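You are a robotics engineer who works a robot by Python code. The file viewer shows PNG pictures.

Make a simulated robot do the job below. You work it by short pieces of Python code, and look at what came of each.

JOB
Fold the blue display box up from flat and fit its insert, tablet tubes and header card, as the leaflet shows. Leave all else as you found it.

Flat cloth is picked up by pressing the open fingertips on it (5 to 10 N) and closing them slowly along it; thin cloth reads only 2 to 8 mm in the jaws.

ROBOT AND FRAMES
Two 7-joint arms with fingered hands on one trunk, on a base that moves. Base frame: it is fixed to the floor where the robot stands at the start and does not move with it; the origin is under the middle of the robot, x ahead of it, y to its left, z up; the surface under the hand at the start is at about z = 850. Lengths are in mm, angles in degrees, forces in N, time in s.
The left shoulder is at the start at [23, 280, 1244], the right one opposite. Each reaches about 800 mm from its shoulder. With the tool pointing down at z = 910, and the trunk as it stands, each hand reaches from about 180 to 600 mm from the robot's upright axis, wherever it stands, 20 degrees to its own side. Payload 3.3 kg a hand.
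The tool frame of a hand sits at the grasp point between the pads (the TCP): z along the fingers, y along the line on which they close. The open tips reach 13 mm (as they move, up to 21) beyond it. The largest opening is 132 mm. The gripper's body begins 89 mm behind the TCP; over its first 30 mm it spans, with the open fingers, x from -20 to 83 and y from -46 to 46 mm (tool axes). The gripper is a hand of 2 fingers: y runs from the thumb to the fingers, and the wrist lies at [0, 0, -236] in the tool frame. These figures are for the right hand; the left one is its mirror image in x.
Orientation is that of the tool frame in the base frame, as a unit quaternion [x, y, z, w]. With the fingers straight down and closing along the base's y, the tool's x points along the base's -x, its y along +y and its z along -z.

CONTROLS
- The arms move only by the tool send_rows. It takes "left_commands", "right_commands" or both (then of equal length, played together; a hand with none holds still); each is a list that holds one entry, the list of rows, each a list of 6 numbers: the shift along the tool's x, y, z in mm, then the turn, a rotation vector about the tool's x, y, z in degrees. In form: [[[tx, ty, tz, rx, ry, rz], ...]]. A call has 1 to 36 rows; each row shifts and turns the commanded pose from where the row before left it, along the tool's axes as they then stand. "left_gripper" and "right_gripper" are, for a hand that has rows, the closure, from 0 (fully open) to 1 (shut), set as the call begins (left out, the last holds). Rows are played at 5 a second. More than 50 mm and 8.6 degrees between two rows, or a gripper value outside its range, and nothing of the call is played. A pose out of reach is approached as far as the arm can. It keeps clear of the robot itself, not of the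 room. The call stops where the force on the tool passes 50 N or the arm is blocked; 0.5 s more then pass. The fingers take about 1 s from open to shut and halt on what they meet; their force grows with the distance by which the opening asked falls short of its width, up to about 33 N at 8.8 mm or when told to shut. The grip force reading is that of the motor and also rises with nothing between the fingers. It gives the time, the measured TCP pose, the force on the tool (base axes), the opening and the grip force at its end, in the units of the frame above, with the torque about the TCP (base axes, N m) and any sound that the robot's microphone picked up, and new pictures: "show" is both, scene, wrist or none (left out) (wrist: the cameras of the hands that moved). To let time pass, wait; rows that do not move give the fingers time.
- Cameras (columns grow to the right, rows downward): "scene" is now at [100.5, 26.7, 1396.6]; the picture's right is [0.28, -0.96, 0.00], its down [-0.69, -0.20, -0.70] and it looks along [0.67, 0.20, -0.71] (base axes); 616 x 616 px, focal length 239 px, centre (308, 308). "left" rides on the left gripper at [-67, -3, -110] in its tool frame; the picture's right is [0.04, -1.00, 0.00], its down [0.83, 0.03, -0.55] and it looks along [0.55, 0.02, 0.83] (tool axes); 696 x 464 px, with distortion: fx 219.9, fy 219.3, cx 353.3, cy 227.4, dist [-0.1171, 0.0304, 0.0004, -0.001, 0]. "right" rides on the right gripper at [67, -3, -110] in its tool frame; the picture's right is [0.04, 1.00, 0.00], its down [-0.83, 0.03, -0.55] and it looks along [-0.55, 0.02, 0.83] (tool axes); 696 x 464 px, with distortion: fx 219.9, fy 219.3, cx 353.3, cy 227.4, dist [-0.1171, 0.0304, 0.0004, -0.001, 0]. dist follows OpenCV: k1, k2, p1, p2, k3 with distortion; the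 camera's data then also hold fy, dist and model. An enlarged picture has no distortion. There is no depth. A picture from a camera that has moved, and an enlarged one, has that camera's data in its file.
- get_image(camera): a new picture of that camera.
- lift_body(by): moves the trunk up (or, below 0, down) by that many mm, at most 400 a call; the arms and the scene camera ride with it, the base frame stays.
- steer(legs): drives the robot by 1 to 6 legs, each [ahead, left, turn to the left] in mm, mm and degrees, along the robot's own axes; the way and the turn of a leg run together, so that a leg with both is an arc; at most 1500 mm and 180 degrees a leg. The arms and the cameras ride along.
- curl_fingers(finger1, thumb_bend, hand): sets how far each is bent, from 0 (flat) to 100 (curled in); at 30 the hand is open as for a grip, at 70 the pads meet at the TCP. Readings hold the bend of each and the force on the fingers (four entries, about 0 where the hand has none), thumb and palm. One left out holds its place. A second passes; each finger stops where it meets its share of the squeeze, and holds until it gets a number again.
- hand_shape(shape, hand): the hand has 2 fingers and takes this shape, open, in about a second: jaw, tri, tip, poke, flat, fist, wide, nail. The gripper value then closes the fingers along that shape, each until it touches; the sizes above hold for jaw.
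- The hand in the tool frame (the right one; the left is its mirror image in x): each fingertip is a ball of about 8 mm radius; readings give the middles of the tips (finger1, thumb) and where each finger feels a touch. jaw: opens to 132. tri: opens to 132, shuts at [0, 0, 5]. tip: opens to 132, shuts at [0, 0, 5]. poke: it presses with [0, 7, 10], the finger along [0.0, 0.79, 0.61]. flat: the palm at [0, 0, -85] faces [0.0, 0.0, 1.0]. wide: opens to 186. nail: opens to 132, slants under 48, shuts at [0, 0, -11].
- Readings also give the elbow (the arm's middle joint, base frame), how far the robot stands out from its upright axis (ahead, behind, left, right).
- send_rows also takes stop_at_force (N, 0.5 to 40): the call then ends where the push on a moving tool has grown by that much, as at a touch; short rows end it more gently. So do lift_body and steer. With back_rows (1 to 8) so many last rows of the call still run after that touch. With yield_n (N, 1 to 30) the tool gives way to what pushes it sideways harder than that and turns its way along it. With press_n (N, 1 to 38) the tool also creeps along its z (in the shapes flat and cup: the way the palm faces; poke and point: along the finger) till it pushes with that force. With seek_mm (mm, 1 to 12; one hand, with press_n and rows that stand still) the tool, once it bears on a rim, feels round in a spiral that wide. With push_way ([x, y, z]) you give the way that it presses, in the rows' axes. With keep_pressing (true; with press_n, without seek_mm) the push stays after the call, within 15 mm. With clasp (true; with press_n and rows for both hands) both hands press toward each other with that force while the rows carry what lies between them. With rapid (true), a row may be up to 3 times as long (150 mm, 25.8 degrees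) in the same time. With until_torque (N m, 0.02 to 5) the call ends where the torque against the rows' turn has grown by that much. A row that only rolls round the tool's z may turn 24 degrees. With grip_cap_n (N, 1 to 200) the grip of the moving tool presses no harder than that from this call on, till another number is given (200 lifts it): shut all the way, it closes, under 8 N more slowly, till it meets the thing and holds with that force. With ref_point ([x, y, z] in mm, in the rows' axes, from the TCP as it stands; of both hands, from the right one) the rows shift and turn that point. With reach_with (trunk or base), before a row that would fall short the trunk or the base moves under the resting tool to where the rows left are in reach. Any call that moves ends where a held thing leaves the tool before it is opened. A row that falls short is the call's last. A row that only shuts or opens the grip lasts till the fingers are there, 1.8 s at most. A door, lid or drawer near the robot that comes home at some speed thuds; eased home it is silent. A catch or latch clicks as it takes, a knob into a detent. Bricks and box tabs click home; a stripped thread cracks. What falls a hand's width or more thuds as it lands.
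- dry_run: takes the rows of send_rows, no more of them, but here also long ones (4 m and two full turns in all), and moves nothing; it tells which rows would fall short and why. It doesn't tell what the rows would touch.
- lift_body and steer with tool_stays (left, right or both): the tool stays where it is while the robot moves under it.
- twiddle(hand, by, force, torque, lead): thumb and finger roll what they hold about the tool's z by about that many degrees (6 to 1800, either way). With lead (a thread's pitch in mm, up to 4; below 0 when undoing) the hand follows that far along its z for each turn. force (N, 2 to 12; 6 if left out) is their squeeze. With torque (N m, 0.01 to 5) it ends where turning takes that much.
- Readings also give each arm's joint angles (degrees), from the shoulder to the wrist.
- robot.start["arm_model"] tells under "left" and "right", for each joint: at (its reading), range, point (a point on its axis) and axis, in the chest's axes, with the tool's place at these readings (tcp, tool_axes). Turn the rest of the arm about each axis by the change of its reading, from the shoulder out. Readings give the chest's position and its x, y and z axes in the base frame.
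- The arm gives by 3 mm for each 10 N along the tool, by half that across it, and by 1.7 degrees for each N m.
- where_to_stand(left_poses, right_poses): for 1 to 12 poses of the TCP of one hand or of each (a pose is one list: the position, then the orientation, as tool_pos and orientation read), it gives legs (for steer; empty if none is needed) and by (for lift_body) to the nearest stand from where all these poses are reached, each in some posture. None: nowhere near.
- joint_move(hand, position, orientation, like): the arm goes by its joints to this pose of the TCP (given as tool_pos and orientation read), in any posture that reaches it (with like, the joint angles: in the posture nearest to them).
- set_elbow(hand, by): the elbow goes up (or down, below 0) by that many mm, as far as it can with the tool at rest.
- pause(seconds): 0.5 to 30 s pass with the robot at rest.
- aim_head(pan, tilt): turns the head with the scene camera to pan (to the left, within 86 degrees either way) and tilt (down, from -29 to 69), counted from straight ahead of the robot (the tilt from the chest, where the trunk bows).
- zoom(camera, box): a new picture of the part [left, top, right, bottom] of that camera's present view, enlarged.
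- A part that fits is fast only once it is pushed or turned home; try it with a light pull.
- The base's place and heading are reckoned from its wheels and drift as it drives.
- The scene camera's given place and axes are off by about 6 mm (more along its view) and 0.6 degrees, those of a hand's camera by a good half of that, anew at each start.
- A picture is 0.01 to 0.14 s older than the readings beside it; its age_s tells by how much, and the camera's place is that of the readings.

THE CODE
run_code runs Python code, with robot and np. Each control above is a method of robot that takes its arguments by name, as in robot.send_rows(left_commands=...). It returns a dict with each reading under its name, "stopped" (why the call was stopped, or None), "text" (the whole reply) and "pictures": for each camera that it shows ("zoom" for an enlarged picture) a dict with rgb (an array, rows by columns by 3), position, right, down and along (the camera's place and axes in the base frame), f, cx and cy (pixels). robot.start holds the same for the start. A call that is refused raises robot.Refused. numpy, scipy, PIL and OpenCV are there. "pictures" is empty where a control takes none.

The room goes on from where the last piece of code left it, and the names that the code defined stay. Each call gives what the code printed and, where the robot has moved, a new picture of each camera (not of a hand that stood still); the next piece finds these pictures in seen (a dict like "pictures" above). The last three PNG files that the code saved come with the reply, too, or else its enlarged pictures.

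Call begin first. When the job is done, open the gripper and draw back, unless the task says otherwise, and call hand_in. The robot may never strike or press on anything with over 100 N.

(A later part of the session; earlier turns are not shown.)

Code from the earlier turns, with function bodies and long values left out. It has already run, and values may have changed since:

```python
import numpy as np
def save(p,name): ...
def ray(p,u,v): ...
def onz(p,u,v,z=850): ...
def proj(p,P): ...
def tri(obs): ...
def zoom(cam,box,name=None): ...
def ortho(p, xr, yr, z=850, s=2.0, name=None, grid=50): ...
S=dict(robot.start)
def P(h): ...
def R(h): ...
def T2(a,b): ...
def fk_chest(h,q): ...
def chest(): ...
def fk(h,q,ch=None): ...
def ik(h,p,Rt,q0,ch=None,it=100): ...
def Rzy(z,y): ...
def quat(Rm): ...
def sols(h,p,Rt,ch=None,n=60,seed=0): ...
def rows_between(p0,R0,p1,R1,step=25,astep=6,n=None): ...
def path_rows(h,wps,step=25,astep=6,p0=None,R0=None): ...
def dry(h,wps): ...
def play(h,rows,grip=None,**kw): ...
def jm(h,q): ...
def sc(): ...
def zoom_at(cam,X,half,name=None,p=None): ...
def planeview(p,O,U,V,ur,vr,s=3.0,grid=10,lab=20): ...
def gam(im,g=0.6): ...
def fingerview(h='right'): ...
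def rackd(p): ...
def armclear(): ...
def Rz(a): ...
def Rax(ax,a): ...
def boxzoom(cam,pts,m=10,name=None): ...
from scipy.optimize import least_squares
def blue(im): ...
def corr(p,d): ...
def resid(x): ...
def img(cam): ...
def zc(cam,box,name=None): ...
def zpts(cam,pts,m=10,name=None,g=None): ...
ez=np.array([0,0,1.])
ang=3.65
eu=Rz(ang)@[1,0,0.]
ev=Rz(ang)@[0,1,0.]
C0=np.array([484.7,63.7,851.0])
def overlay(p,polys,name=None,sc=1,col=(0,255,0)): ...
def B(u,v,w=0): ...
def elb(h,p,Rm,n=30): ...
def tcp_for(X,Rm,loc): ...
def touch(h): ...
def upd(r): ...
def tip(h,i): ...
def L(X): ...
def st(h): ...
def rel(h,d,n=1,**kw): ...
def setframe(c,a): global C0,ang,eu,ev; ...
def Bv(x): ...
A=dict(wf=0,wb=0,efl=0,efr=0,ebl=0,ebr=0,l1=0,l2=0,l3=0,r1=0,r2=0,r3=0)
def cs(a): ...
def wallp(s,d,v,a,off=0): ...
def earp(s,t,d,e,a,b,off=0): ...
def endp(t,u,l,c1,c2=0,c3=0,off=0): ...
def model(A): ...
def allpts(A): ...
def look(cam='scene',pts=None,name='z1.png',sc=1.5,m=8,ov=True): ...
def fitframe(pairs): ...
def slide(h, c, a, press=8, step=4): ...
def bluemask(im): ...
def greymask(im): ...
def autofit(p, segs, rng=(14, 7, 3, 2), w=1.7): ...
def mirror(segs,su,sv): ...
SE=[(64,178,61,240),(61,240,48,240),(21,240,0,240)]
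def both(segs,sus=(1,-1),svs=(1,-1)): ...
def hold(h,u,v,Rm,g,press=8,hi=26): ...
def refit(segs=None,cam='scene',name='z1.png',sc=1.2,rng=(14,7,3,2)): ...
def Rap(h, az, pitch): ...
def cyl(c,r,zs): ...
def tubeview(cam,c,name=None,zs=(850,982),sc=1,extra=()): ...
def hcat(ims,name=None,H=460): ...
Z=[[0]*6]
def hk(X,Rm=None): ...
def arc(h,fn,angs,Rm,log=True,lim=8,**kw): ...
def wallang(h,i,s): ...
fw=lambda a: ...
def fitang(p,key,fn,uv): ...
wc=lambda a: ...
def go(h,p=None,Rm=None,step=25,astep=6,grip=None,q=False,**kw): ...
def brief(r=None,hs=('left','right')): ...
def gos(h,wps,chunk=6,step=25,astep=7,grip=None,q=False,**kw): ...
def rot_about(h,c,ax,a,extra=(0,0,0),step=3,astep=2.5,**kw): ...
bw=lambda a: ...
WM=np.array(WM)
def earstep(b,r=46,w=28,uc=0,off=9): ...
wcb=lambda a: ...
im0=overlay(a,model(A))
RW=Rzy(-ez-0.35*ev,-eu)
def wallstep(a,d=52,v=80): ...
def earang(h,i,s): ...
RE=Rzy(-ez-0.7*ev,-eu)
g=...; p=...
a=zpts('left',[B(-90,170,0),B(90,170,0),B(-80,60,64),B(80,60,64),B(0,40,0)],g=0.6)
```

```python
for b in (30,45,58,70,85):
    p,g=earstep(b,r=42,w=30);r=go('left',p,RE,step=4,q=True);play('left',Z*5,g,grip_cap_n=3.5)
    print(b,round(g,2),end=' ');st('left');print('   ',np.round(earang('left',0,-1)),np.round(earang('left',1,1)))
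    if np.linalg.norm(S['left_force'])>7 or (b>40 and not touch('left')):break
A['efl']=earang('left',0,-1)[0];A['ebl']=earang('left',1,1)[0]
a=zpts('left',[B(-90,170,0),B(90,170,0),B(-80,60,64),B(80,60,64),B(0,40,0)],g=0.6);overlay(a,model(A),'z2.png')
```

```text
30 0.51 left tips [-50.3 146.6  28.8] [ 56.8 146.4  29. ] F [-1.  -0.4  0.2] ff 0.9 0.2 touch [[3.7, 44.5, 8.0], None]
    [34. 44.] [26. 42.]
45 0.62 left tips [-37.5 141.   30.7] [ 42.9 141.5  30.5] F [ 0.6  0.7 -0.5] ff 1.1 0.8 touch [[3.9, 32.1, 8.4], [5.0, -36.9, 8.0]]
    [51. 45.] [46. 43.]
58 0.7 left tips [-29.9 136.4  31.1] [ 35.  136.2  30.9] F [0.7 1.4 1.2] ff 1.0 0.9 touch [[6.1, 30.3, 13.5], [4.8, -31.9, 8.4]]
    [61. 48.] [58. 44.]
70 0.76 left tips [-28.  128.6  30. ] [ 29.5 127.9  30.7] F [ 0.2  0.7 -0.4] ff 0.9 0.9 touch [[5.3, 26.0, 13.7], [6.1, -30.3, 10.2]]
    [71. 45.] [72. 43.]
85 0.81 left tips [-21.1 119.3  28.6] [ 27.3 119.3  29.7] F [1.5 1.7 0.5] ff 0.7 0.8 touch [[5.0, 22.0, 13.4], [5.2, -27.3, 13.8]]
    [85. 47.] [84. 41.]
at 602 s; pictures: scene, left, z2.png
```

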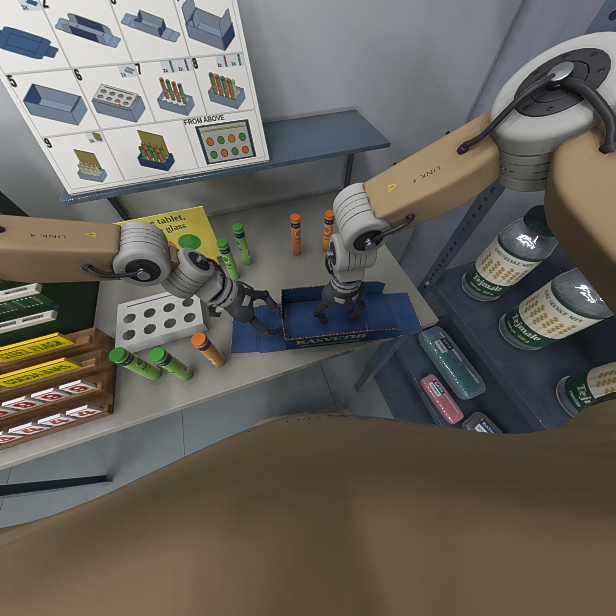

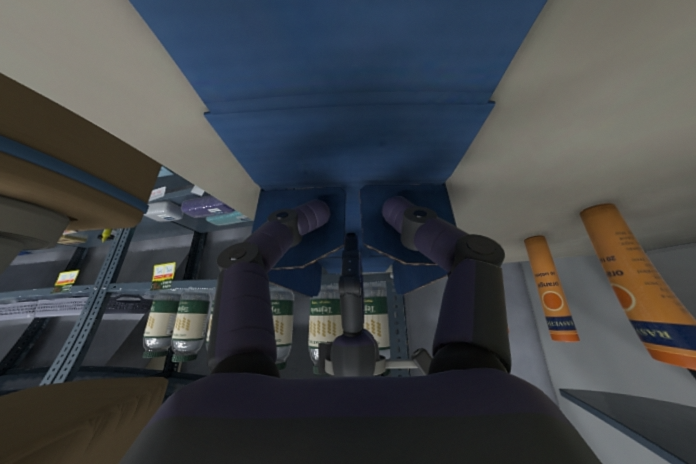

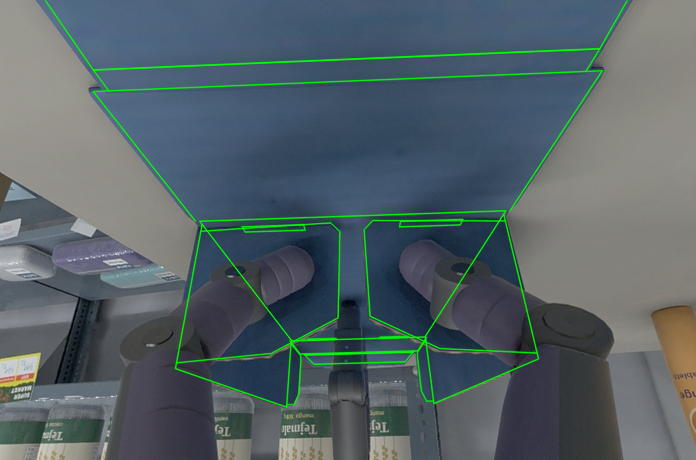

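```python
for b in (98,111,123):
    p,g=earstep(b,r=43,w=33,uc=-2);r=go('left',p,RE,step=4,q=True)
    print(b,round(g,2),end=' ');st('left');print('   ',np.round(earang('left',0,-1)),np.round(earang('left',1,1)))
    if np.linalg.norm(S['left_force'])>7:break
A['efl']=earang('left',0,-1)[0];A['ebl']=earang('left',1,1)[0]
pts=[B(-90,150,0),B(90,150,0),B(-80,60,64),B(80,60,64),B(0,40,0)]
a=zpts('left',pts,g=0.6);im1=overlay(a,model(A))
go('left',P('left')+ev*50,step=4,q=True);st('left')
go('left',P('left')+ez*45,step=10,q=True)
A['efl']=A['ebl']=85
a=zpts('left',pts,g=0.6);hcat([im1,overlay(a,model(A))],'z2.png')
z=refit(both(SE),sc=1.3)
```

```text
98 0.84 left tips [-25.5 108.   32.4] [ 24.5 108.   32.4] F [0.1 1.5 0.3] ff 0.8 0.9 touch [[6.0, 23.4, 13.9], [5.2, -30.1, 13.2]]
    [100.  41.] [100.  42.]
111 0.84 left tips [-26.2 100.8  34.1] [ 23.3 101.7  34.6] F [-0.8  1.7  0.2] ff 0.9 0.6 touch [[4.6, 22.9, 14.3], [5.1, -28.8, 14.0]]
    [110.  41.] [108.  43.]
123 0.81 left tips [-26.5  90.8  32.9] [23.  91.7 33.4] F [-0.4  2.5 -0.2] ff 1.0 0.8 touch [[4.9, 29.5, 9.0], [4.8, -28.6, 13.6]]
    [123.  43.] [120.  46.]
left tips [-27.1 141.3  34.1] [ 23.8 142.7  34. ] F [ 0.9 -1.3  0.3] ff 0.1 0.0 touch None
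fit [407.   35.3 851. ] -1.53 n 60 med res 0.34
at 610 s; pictures: scene, left, z2.png, z1.png
```

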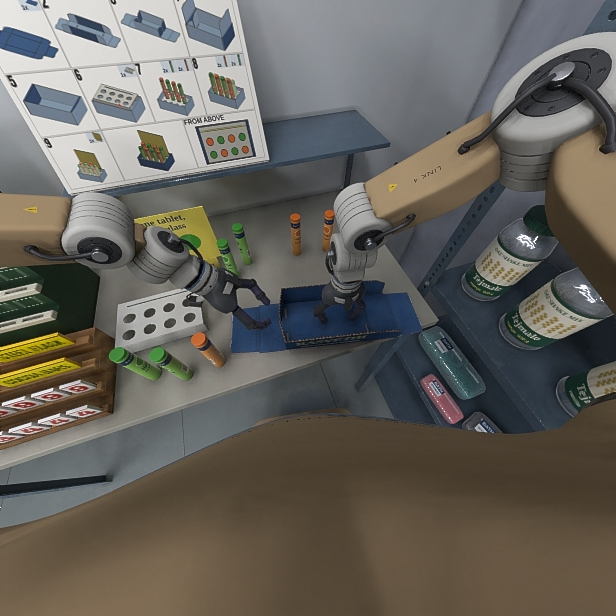

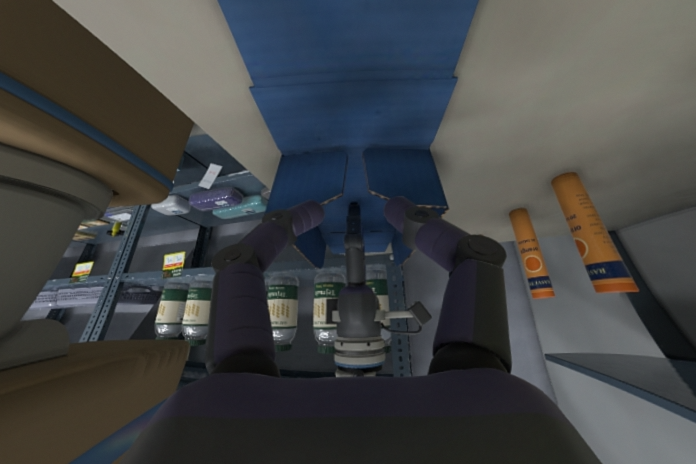

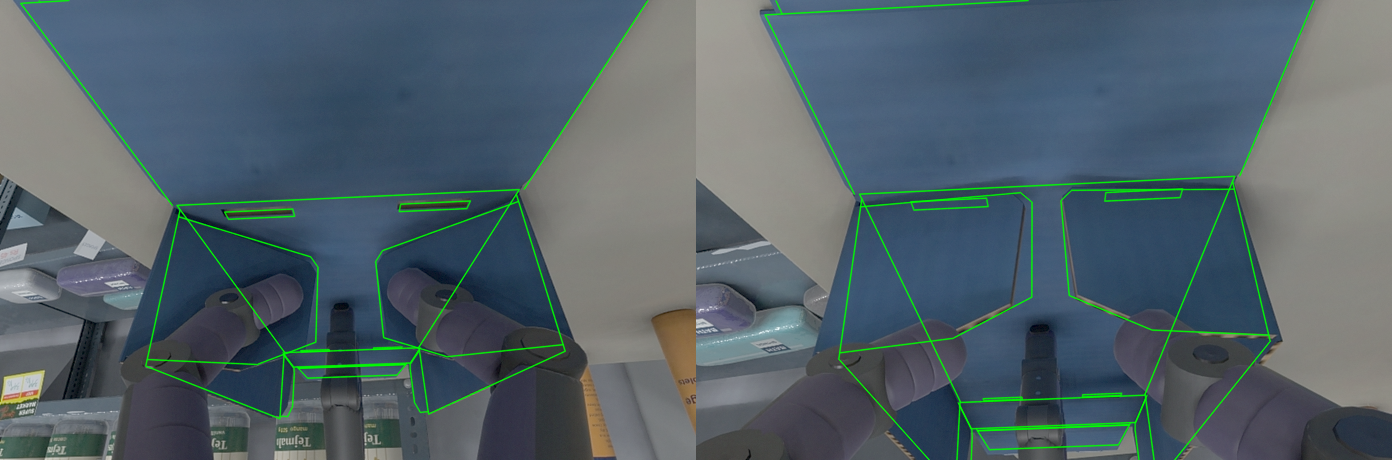

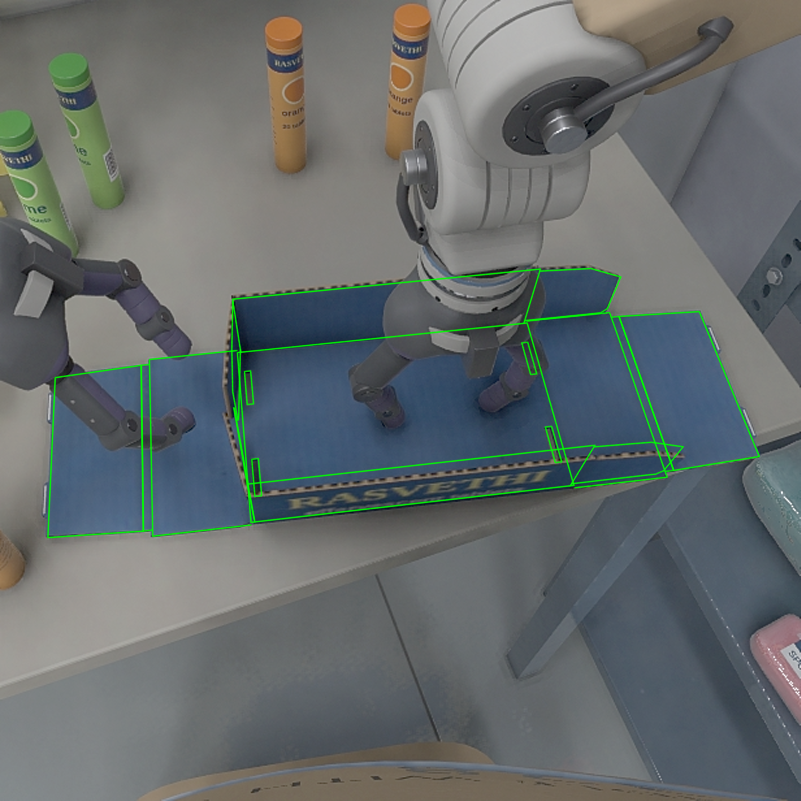

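```python
A['efl']=A['ebl']=78;A['wf']=82;A['wb']=86
go('left',B(20,205,125),Rzy(-ez,-eu),q=True)
def mkhook(h,which):
    upd(robot.hand_shape(shape='nail',hand=h));play(h,Z*6,0.7,grip_cap_n=200)
    upd(robot.curl_fingers(**({'finger1':0} if which=='thumb' else {'thumb_bend':0}),hand=h));upd(robot.pause(seconds=1.2));print(S[h+'_fingertips'])
    f=np.array(S[h+'_fingertips'][1 if which=='thumb' else 0]);f[0]=0;return f
FT=mkhook('left','thumb')
RH=Rzy(-ez-0.05*eu,-eu)
gos('left',[hk(B(80,218,70)),hk(B(80,218,18))],step=12,q=True)
r=go('left',*hk(B(80,218,2)),step=1.5,stop_at_force=1.5,q=True);st('left')
go('left',P('left')+[0,0,1.5],q=True)
go('right',P('right')+[0,0,20],q=True);go('right',B(10,-20,110),q=True)
RPr=Rzy(-ez,-eu)
wp=wallp(1,53,-8,A['wb'])
gos('right',[(Bv(wp)+[0,0,55],RPr)],grip=0.78,chunk=5,astep=8)
gos('right',[(Bv(wp)+[0,0,4],RPr)],step=8,q=True);st('right')
play('right',Z*2,0.92);play('right',Z*5,1.0,grip_cap_n=25);st('right');print(S['right_grip_width'],S['right_finger_force'])
```

```text
[[0.2, 102.2, -13.4], [0.2, -29.0, -11.0]]
STOPPED: stopped in row 8 (left hand): the force on the tool changed by as much as was asked; the commanded pose now li
left t 623.6 p [462.4 251.  849.6] z [-0.05, 0.0, -1.0] y [-1.0, 0.03, 0.05] F [-0.8, 0.6, -0.2] w 116.7 gf 0.1
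   elbow [354.3, 389.1, 1254.9] q [97.3, -0.5, -127.6, 72.0, -56.2, 19.5, -16.0]
left tips [-51.8 217.1  16.9] [ 79.1 216.9   8.2] F [-0.8  0.6 -0.2] ff 0.0 0.1 touch None
right t 630.2 p [475.8  25.4 960.1] z [0.0, 0.0, -1.0] y [-1.0, 0.03, 0.0] F [-0.2, -0.2, -0.3] w 28.6 gf 0.0
   elbow [344.6, -134.2, 1312.2] rack 147 q [107.1, 2.3, -113.2, 74.9, -72.2, 21.2, -15.6]
right tips [48.9 -7.7 53.3] [94.8 -8.  53.6] F [-0.1 -0.5  0.1] ff 0.0 0.0 touch None
right tips [64.9 -8.4 53.5] [78.2 -8.5 53.8] F [-0.2 -0.3  0. ] ff 21.6 21.5 touch [[-0.3, 2.3, 4.3], [0.3, -1.2, 2.8]]
1.2 25.0
at 636 s; pictures: scene, right, left
```

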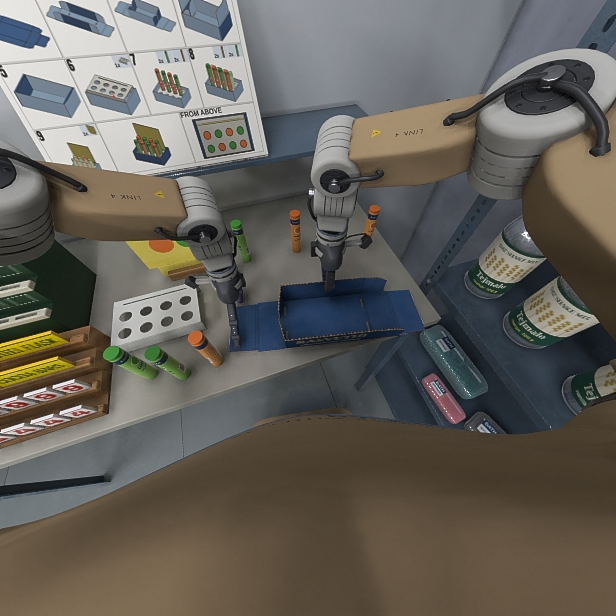

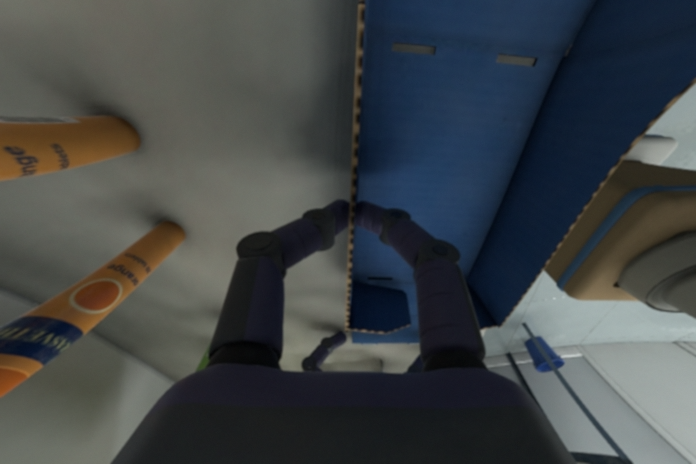

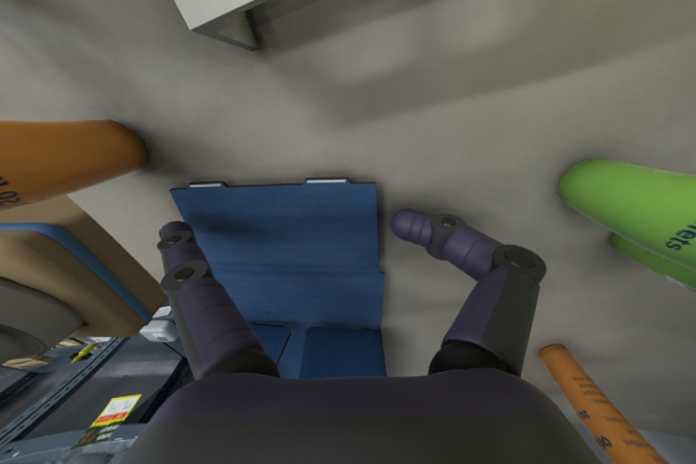

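```python
PR0,RR0=P('right'),R('right')
r=rot_about('right',B(-66.5,0,-1),ev,-12);brief(r,['right']);print(armclear())
zl=zc('left',[280,130,520,290]);zl['rgb']=gam(zl['rgb'])
def tilt(X,a): c=B(-66.5,0,-1);return c+Rax(ev,a)@(np.array(X)-c)
im=overlay(zl,[[tilt(x,-12) for x in p] for p in model(A)])
zs=zpts('scene',[B(90,250,0),B(90,100,70),B(-70,250,0),B(-70,100,0)],g=0.6)
hcat([im,overlay(zs,[[tilt(x,-12) for x in p] for p in model(A)])],'z1.png')
```

```text
right t 637.1 p [462.5  25.3 936.7] z [0.21, -0.0, -0.98] y [-0.98, 0.03, -0.21] F [-0.3, 0.9, -0.3] w 1.2 gf 25.1
123.51200000000001
at 637 s; pictures: scene, right, z1.png
```

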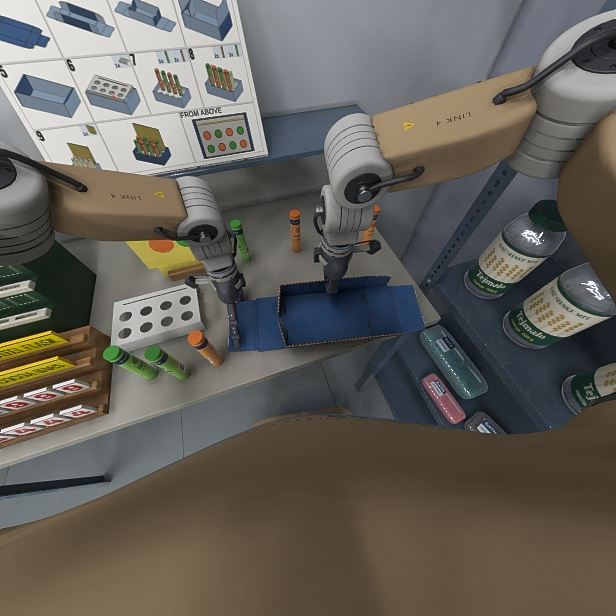

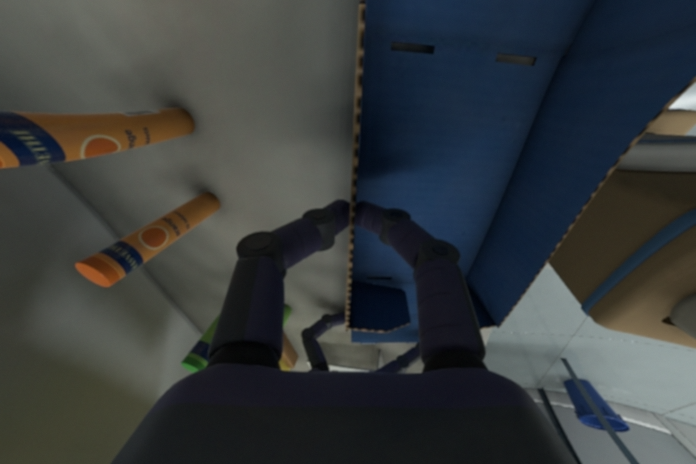

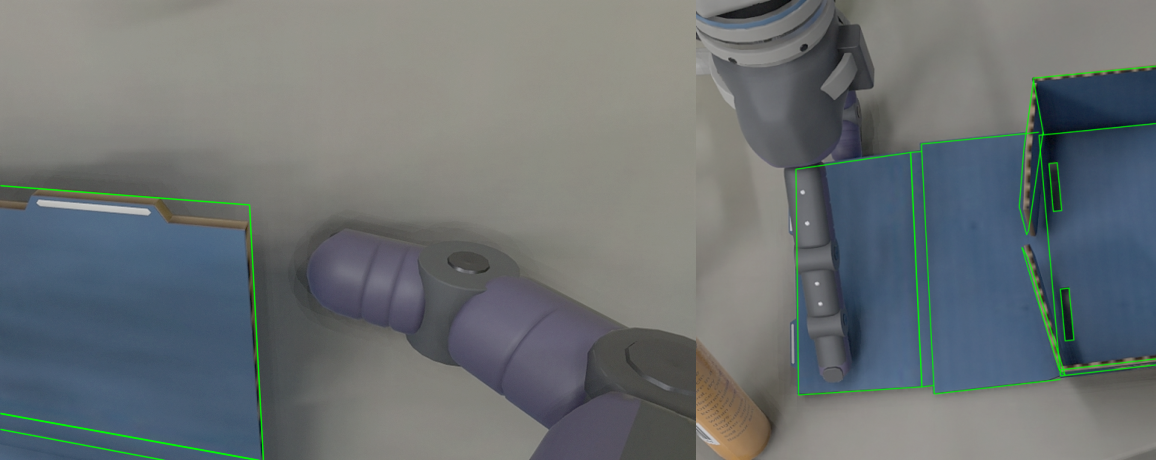

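```python
r=go('left',*hk(B(50,218,10)),step=3,stop_at_force=2,q=True);st('left')
r=rot_about('right',B(-66.5,0,-1),ev,12);st('right')
r=play('right',Z*6,press_n=7,keep_pressing=True);st('right');st('left')
def endang(h,i):
    t=L(tip(h,i));x=t[1]-108.5;y=t[2]-1;r=np.hypot(x,y)
    return np.degrees(np.arctan2(y,x)+np.arcsin(9/r))
def enda(a,l=108,u=50):
    c,s=cs(a);return np.array([u,108.5+l*c+9*s,1+l*s-9*c])
for a_ in (15,28,40,55):
    ok=arc('left',enda,[a_],RH,lim=6);print('   ',round(endang('left',1)),S['right_force'])
    if not ok or not touch('left'):break
A['l1']=endang('left',1)
z=look(pts=[B(90,250,0),B(90,-110,70),B(-70,250,0),B(-70,-110,0),B(0,200,130)],sc=1.3)
```

```text
left tips [-80.8 217.7  19.1] [ 50.2 217.9  10.5] F [-0.5 -0.2 -0.9] ff 0.1 0.0 touch None
right tips [63.4 -6.8 56. ] [76.1 -7.2 57.2] F [-0.9  0.6  2.1] ff 22.3 21.9 touch [[-0.1, 1.9, 4.0], [0.1, -1.8, 3.1]]
right tips [63.8 -7.3 53.1] [76.5 -7.7 54.4] F [-1.2  1.3  6.2] ff 23.8 23.0 touch [[0.3, 2.2, 3.7], [0.5, -0.8, 3.0]]
left tips [-83.2 218.5  19.1] [ 49.4 219.    8.8] F [-0.4  0.2 -0.2] ff 0.1 0.6 touch [None, [1.2, -35.8, -23.9]]
15 left tips [-82.4 214.6  31.9] [ 51.1 214.6  21.4] F [-0.1 -0.3 -0.6] ff 0.5 1.3 touch [[-2.2, 88.7, -21.2], [3.0, -35.0, -22.3]]
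    16 [-0.3, 0.3, 5.0]
28 left tips [-80.6 207.7  51.7] [ 52.1 207.7  39.7] F [ 1.5 -2.4 -2.6] ff 4.9 6.7 touch [[-1.4, 85.3, -19.5], [2.4, -37.5, -20.7]]
    26 [0.0, 0.9, 7.1]
40 left tips [-84.6 197.3  69.6] [ 52.2 198.   60.8] F [ 1.7 -1.3 -3.7] ff 7.8 10.0 touch [[-3.0, 85.5, -20.0], [2.7, -37.0, -18.9]]
    39 [1.0, -0.5, 10.3]
55 left tips [-79.7 175.9  92.4] [ 55.5 175.4  83.7] F [ 2.2 -0.4 -3.2] ff 6.7 9.1 touch [[-5.1, 85.1, -21.6], [3.3, -38.0, -18.3]]
    56 [-0.6, 0.3, 7.5]
at 649 s; pictures: scene, right, left, z1.png
```

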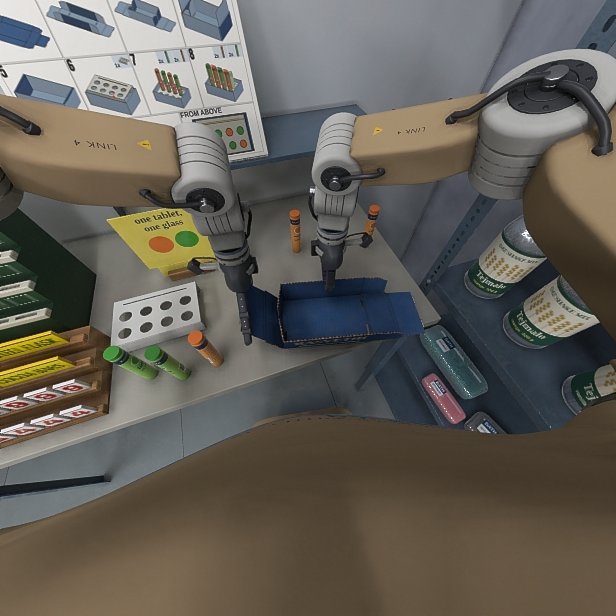

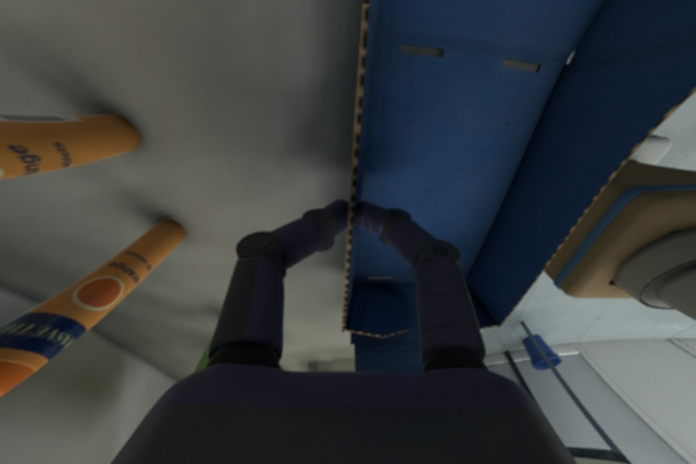

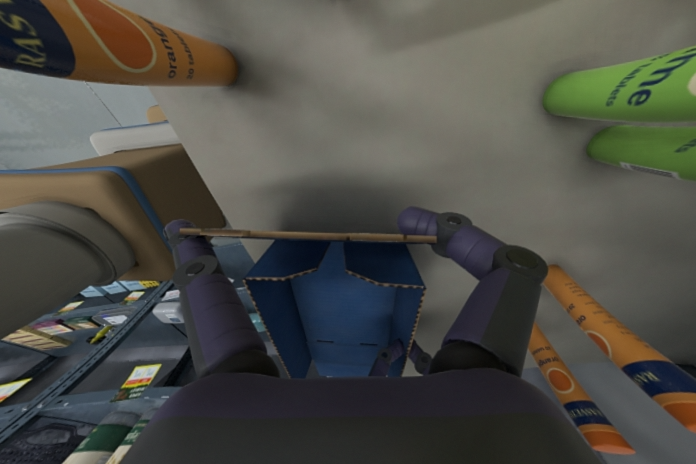

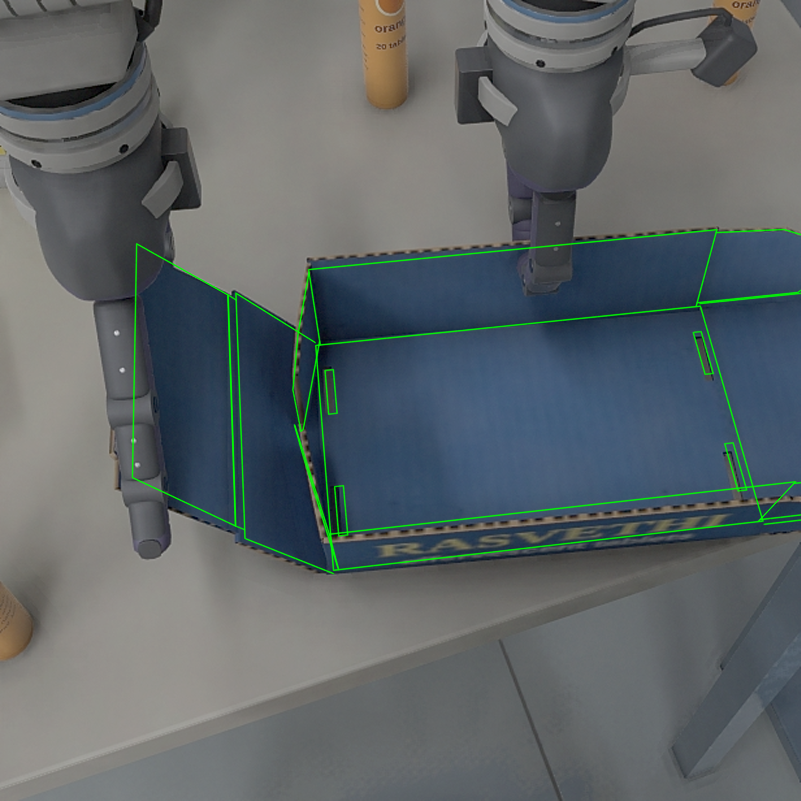

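```python
RH2=Rzy(-ez-0.22*eu-0.3*ev,-eu)
dry('left',[hk(Bv(enda(a_,114)),RH2) for a_ in (56,75,92)])
go('left',*hk(Bv(enda(54,112,51)),RH2),step=3,astep=2.5,q=True);st('left')
for a_ in (68,80,90):
    ok=arc('left',lambda a:enda(a,114,51),[a_],RH2,lim=6);print('   ',round(endang('left',1)),S['right_force'])
    if not ok or not touch('left'):break
A['l1']=endang('left',1)
z=look(pts=[B(90,200,0),B(90,-30,70),B(-70,200,0),B(-70,-30,0),B(0,150,140)],sc=1.3)
```

```text
every row is in reach
left fingertips at the last pose, as now bent (base frame): [[329.0, 162.0, 989.0], [460.0, 147.0, 964.0]]
left tips [-74.1 190.6 106.7] [ 53.9 182.   82.7] F [ 1.8 -1.9 -3.6] ff 3.3 5.4 touch [[-5.3, 84.9, -16.4], [6.2, -39.6, -18.8]]
68 left tips [-72.9 165.4 127.2] [ 55.3 158.2 102.6] F [ 2.3  0.5 -5.1] ff 5.3 8.1 touch [[-5.2, 83.7, -17.8], [6.6, -38.4, -15.2]]
    69 [-0.8, -1.9, 6.6]
80 left tips [-74.7 144.6 132.5] [ 53.5 137.9 108.2] F [ 2.1  1.4 -6. ] ff 6.6 10.1 touch [[-5.0, 84.0, -16.8], [5.7, -35.1, -13.2]]
halt None
    79 [-1.4, -2.2, 7.8]
at 654 s; pictures: scene, left, z1.png
```

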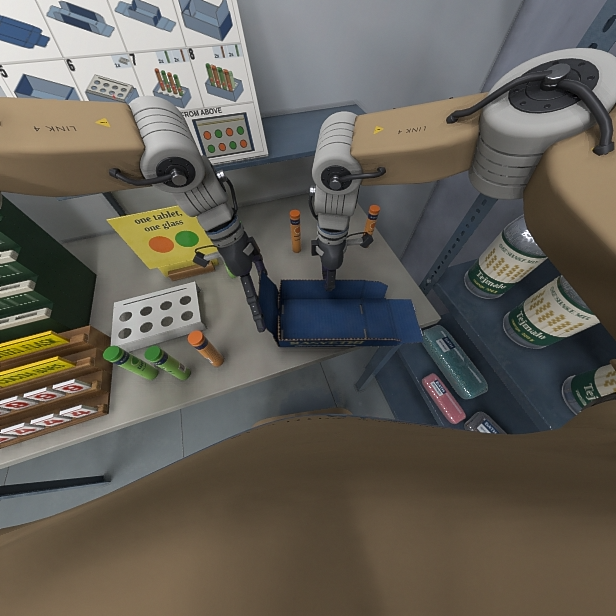

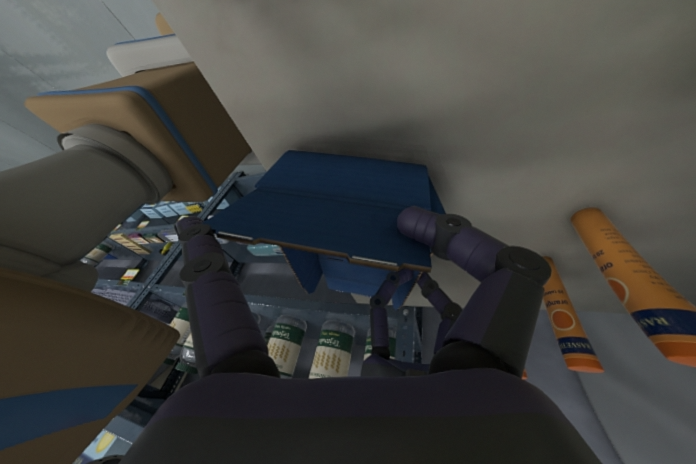

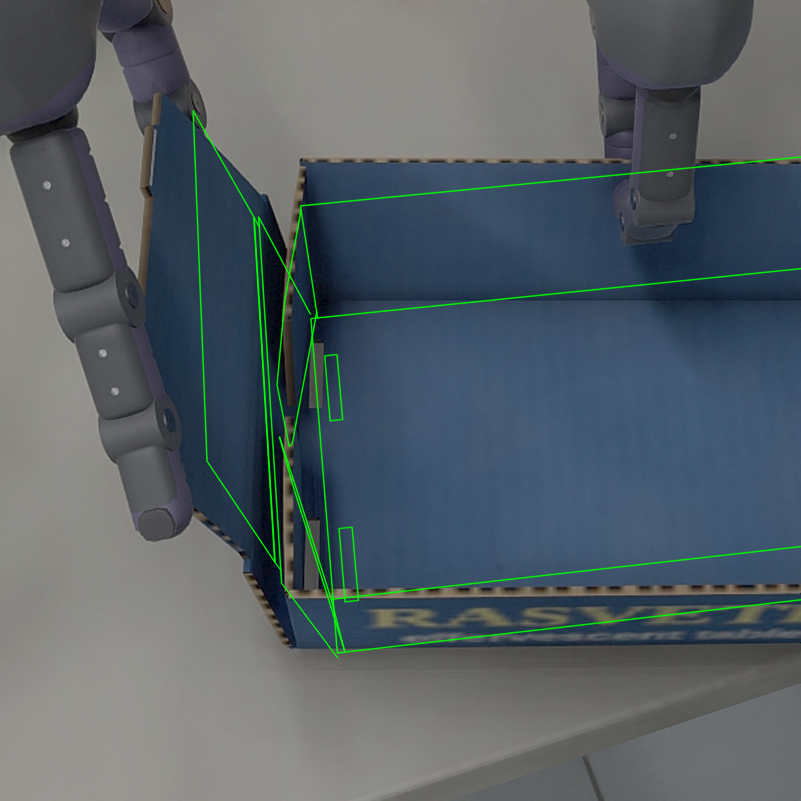

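```python
arc('left',lambda a:enda(a,110,51),[65,50],RH2,lim=9)
upd(robot.curl_fingers(thumb_bend=0,hand='left'));upd(robot.pause(seconds=1));st('left')
go('left',P('left')+[0,15,55],step=8,q=True);st('left')
play('right',Z*4,0.75,grip_cap_n=200);st('right')
go('right',P('right')+[0,0,55],step=10,q=True)
A['l1']=35
setframe(C0,ang-4)
z=refit(both(SE,svs=(-1,))+[(-67.5,106,-67.5,-106)],sc=1.4)
```

```text
65 left tips [-72.6 169.9 119. ] [ 53.  161.1  96.9] F [ 2.6 -0.4 -2.2] ff 3.8 5.2 touch [[-5.3, 85.1, -18.0], [5.4, -37.2, -17.4]]
50 left tips [-74.3 193.5 101.4] [ 50.6 184.9  78.2] F [ 0.8 -1.7 -2.2] ff 1.8 2.8 touch [[-6.0, 83.5, -16.9], [6.3, -39.0, -22.8]]
left tips [-78.4 196.2 104.3] [115.  182.3  63.6] F [ 1.1  0.5 -0.5] ff 0.0 0.0 touch None
left tips [-77.2 210.4 159.7] [116.5 197.3 118.5] F [-0.3  1.  -0.2] ff 0.0 0.0 touch None
right tips [44.  -8.8 47.2] [94.3 -9.  47. ] F [-0.7  0.2  0.5] ff 0.0 0.0 touch None
fit [416.5  38.7 851. ] -9.38 n 55 med res 1.22
at 665 s; pictures: scene, right, left, z1.png
```

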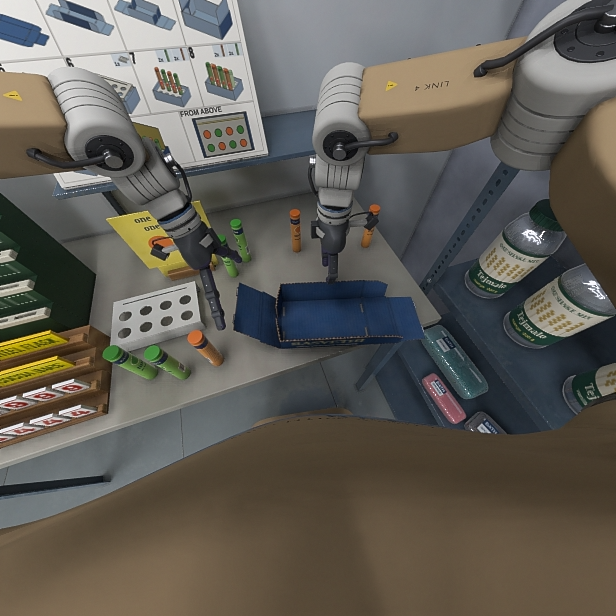

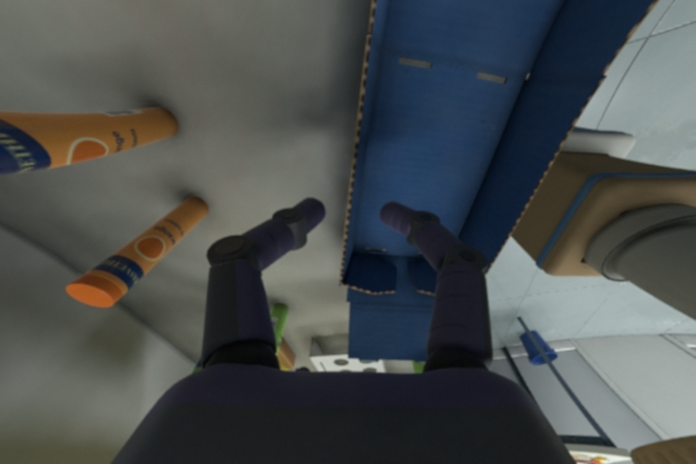

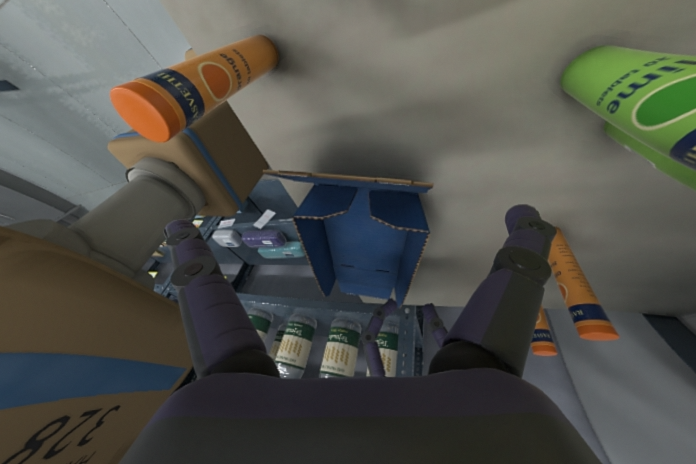

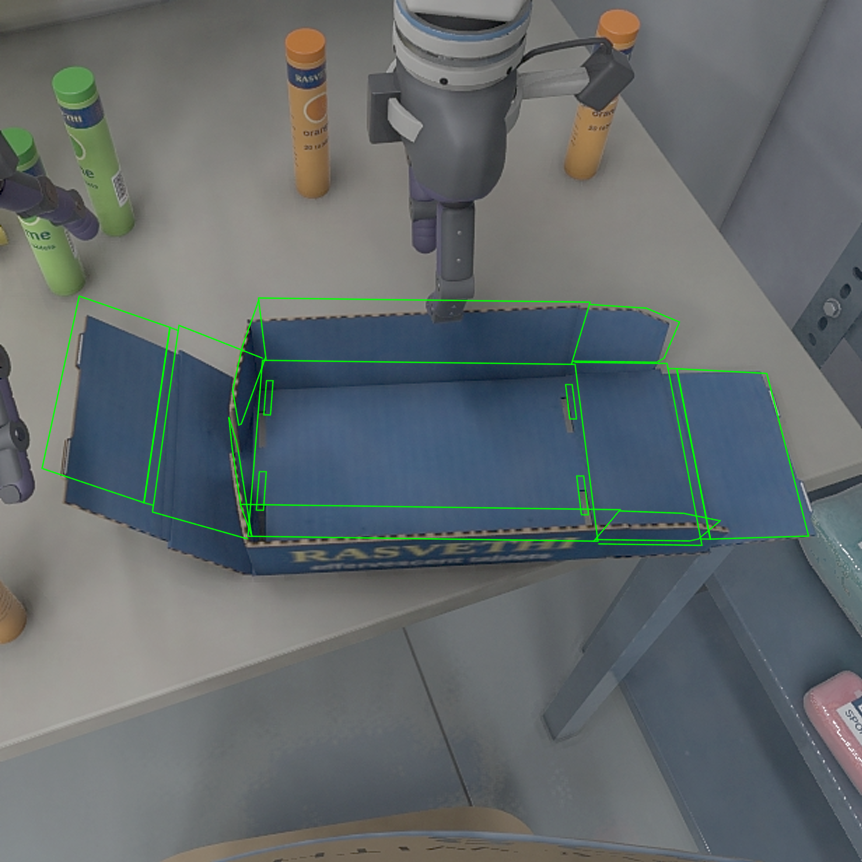

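```python
def fitpicks(picks,keys=(),pose=True):
    # picks: (picture,(u,v),fn(A)->local point)
    c0,a0=C0.copy(),ang
    def f(x):
        if pose: setframe(c0+[x[0],x[1],0],a0+x[2])
        A2=dict(A);A2.update({k:x[3+i] for i,k in enumerate(keys)});out=[]
        for p,uv,fn in picks:
            X=Bv(fn(A2) if callable(fn) else fn);o,d=ray(p,*uv);e=X-o;out+=list(e-d*(e@d))
        return np.r_[out,1e-3*(x-x0)]
    x0=np.r_[0,0,0,[A[k] for k in keys]].astype(float)
    s=least_squares(f,x0);res=f(s.x)[:-len(x0)].reshape(-1,3)
    for i,k in enumerate(keys):A[k]=float(s.x[3+i])
    print(C0,round(ang,2),{k:round(A[k],1) for k in keys},'res',np.linalg.norm(res,axis=1))
def px(u,v,sc): return ((u+0.5)/sc-0.5,(v+0.5)/sc-0.5)
k=1.4
fitpicks([(z,px(568,415,k),(35.2,-102.2,1)),(z,px(769,372,k),(61,-240,2)),(z,px(667,364,k),(68.3,-172.5,2)),(z,px(250,574,k),(-67.5,107,0)),
 (z,px(88,317,k),lambda A:endp(1,61,131.5,A['l1'],A['l2'],A['l2'],1)),(z,px(67,502,k),lambda A:endp(1,-61,131.5,A['l1'],A['l2'],A['l2'],1)),(z,px(170,547,k),lambda A:endp(1,-68.3,64,A['l1'],0,0,1)),
 (z,px(247,542,k),lambda A:wallp(-1,63.5,106,A['wf'])),(z,px(250,322,k),lambda A:wallp(1,63.5,106,A['wb']))],keys=('l1','l2','wf','wb'))
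A['l3']=A['l2']
autofit(z,[(48,-240,61,-240),(61,-240,64,-178),(-21,-240,21,-240),(-61,-240,-48,-240)],rng=(2,)) if False else None
overlay(z,model(A),'z1.png',1.4)
```

```text
[399.8  39.9 851. ] -5.58 {'l1': 46.4, 'l2': -0.3, 'wf': 82.6, 'wb': 81.8} res [1.5 4.  3.9 4.5 1.5 1.5 0.1 1.  0.5]
at 665 s; pictures: z1.png
```

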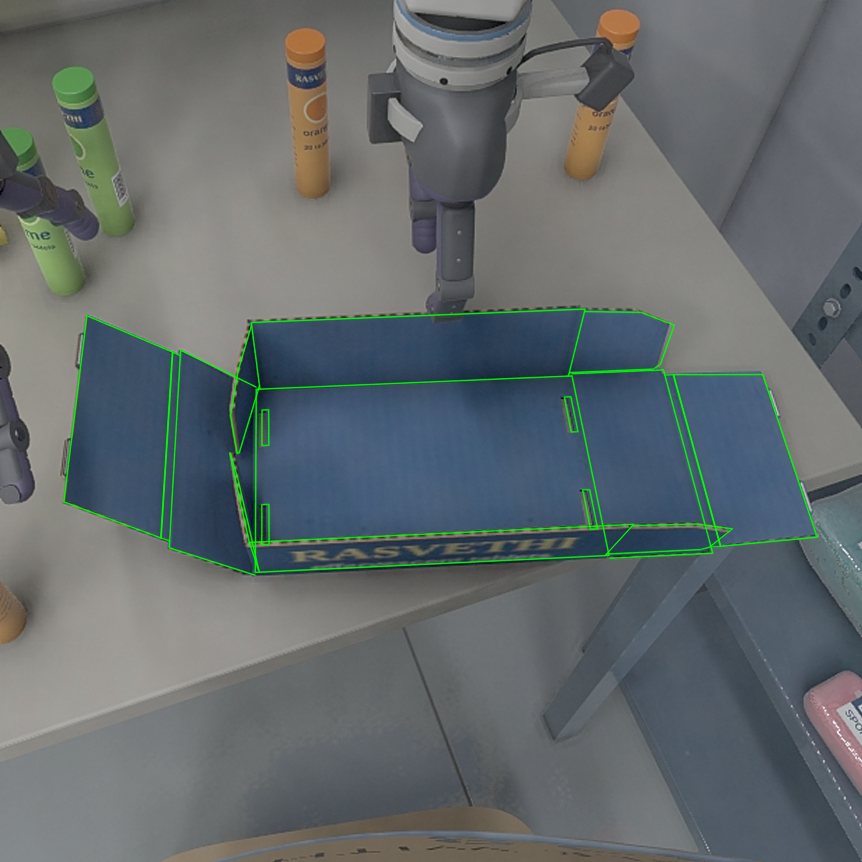

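```python
go('left',B(10,245,150),Rzy(-ez,-eu),q=True)
upd(robot.hand_shape(shape='jaw',hand='left'));play('left',Z*4,0.64)
def squeeze(h,v=-10,cap=3,g1=0.36,w=50):
    Rm=Rzy(-ez,-eu) if R(h)[:,1]@eu<0 else Rzy(-ez,eu)
    gos(h,[(B(0,v,115),Rm)],q=True)
    upd(robot.hand_shape(shape='wide',hand=h));play(h,Z*4,0.08)
    gos(h,[(B(0,v,w),Rm)],step=10,q=True);st(h)
    play(h,Z*3,0.22,grip_cap_n=cap);play(h,Z*5,g1);st(h)
    play(h,Z*3,0.24);play(h,Z*3,0.08,grip_cap_n=200)
    go(h,B(0,v,115),Rm,step=10,q=True)
    upd(robot.hand_shape(shape='jaw',hand=h))
squeeze('right')
gos('right',[(B(0,-38,110),Rzy(-ez,-ev))],grip=0.8,chunk=5,astep=8)
go('right',B(0,-40,45),step=15,q=True)
hold('right',0,-40,Rzy(-ez,-ev),0.8,press=22)
A['wf']=A['wb']=88.5
gos('left',[(B(0,240,160),Rzy(-ez,ev))],astep=8)
z=look(sc=1.4)
```

```text
right tips [-92.7  -6.9  55.7] [95.6 -7.9 57.5] F [-0.6  0.2 -0.2] ff 0.1 0.1 touch None
right tips [-72.9  -9.2  46.3] [76.7 -8.4 45.2] F [ 0.4 -0.2  3.9] ff 3.6 3.6 touch [[0.5, 65.9, -13.8], [0.1, -65.9, -13.0]]
right t 689.3 p [396.9   2.2 961.6] z [-0.01, 0.01, -1.0] y [-0.1, -1.0, -0.01] F [0.0, -0.2, 0.0] w 24.5 gf 0.1
   elbow [324.8, -173.5, 1359.5] rack 112 q [117.1, 10.0, -120.5, 107.1, -58.1, 17.7, -79.5]
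right tips [  1.4 -54.1  10.6] [  1.6 -27.5  12.4] F [ 0.5 -4.  16. ] ff 4.4 12.8 touch [[-0.4, 10.8, 10.9], [-0.1, -14.3, 10.4]]
rack 121.558
left t 698.2 p [ 424.3  279.7 1010.2] z [0.0, -0.0, -1.0] y [0.1, 1.0, -0.0] F [0.0, 0.5, 0.2] w 47.6 gf 0.0
   elbow [307.6, 442.2, 1398.2] rack 124 q [126.5, 9.9, -125.9, 102.4, -54.7, 28.1, -95.1]
at 698 s; pictures: scene, right, left, z1.png
```

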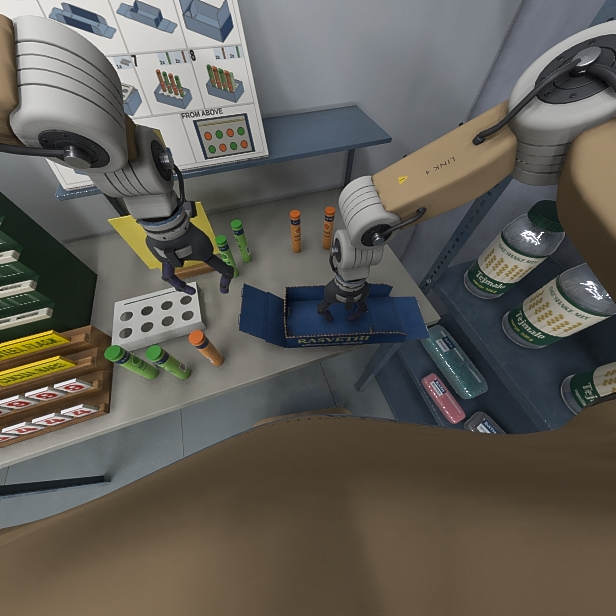

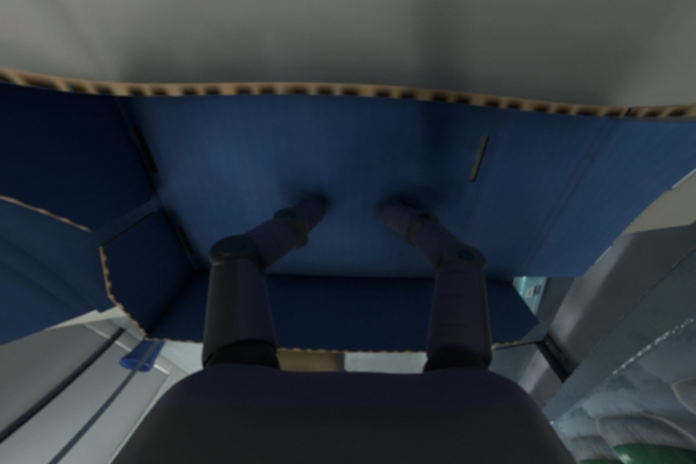

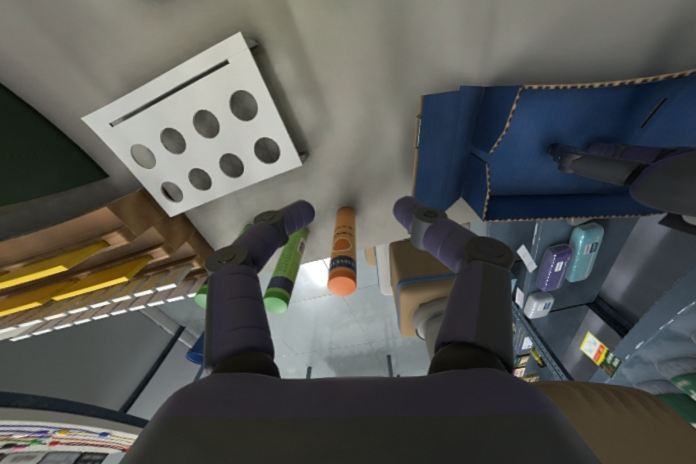

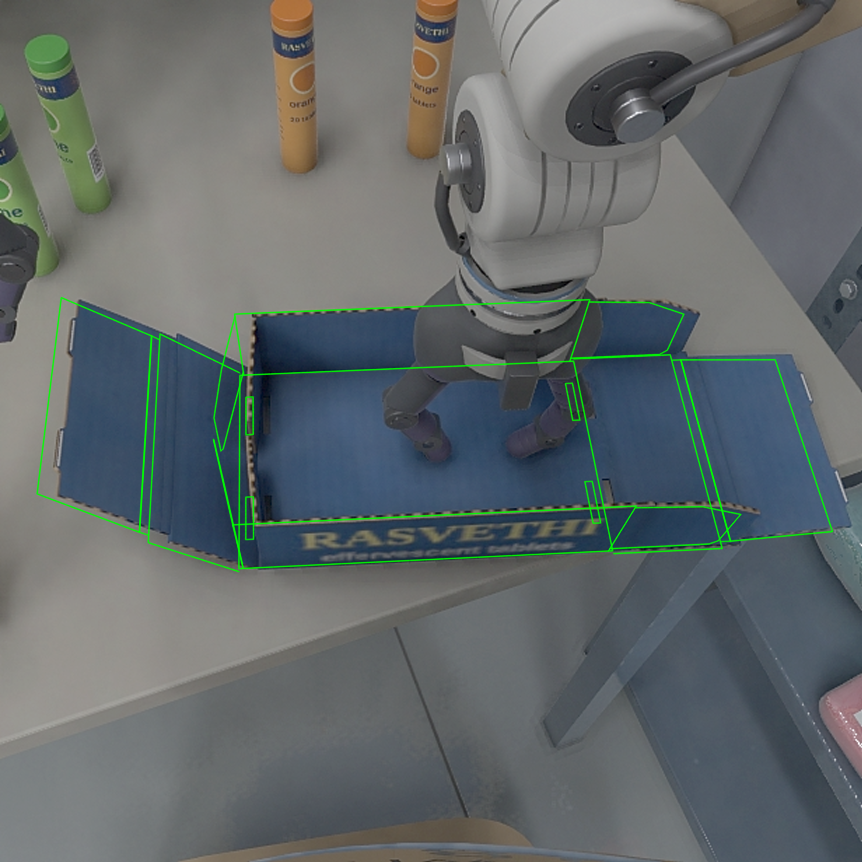

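```python
k=1.4
fitpicks([(z,px(793,355,k),(61,-240,2)),(z,px(849,526,k),(-61,-240,2)),(z,px(607,480,k),(-21.5,-102.2,1.5)),(z,px(267,396,k),(49,102,1.5)),(z,px(258,569,k),(-67.5,107,0)),
 (z,px(79,301,k),lambda A:endp(1,61,131.5,A['l1'],0,0,1)),(z,px(61,496,k),lambda A:endp(1,-61,131.5,A['l1'],0,0,1)),(z,px(171,545,k),lambda A:endp(1,-68.3,64,A['l1'],0,0,1)),
 (z,px(257,522,k),lambda A:wallp(-1,63.5,106,A['wf'])),(z,px(253,316,k),lambda A:wallp(1,63.5,106,A['wb']))],keys=('l1','wf','wb'))
A['l2']=A['l3']=0;A['efl']=A['ebl']=88
overlay(z,model(A),'z1.png',1.2)
def Rth(th): 
    c,s=cs(th);return Rzy(-ez*c-ev*s,ev*c+ez*s*0-ez*s) if True else None
def Rth(th):
    c,s=cs(th);return Rzy(-ez*c-ev*s,ev*c-ez*s)
def Ipose(v,w,th,half=32,u=0):
    Rm=Rth(th);return (tcp_for(B(u,v,w),Rm,[0,-half,5]),Rm)
def Iflap(phi,r=46):
    c,s=cs(phi);c2,s2=cs(phi/2)
    return 108.5-6*s2-r*s+9*c,65+6*c2+r*c+9*s
def Iwall(a,dn=11):
    c,s=cs(a);return 108.5+131.5*c+12,1+131.5*s-dn
wps=[Ipose(225,120,30),Ipose(225,86,30)]+[Ipose(*Iwall(a),30) for a in(46,70,90)]+[Ipose(*Iflap(f),th) for f,th in((45,28),(90,21),(120,10),(150,0))]+[Ipose(93.5,30,0,12)]
dry('left',wps)
```

```text
[398.7  28.5 851. ] -5.13 {'l1': 45.2, 'wf': 89.8, 'wb': 89.9} res [1.2 1.4 0.5 0.8 2.5 0.9 0.8 1.1 0.9 0.2]
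every row is in reach
left fingertips at the last pose, as now bent (base frame): [[411.0, 166.0, 880.0], [405.0, 102.0, 880.0]]
at 698 s; pictures: scene, z1.png
```

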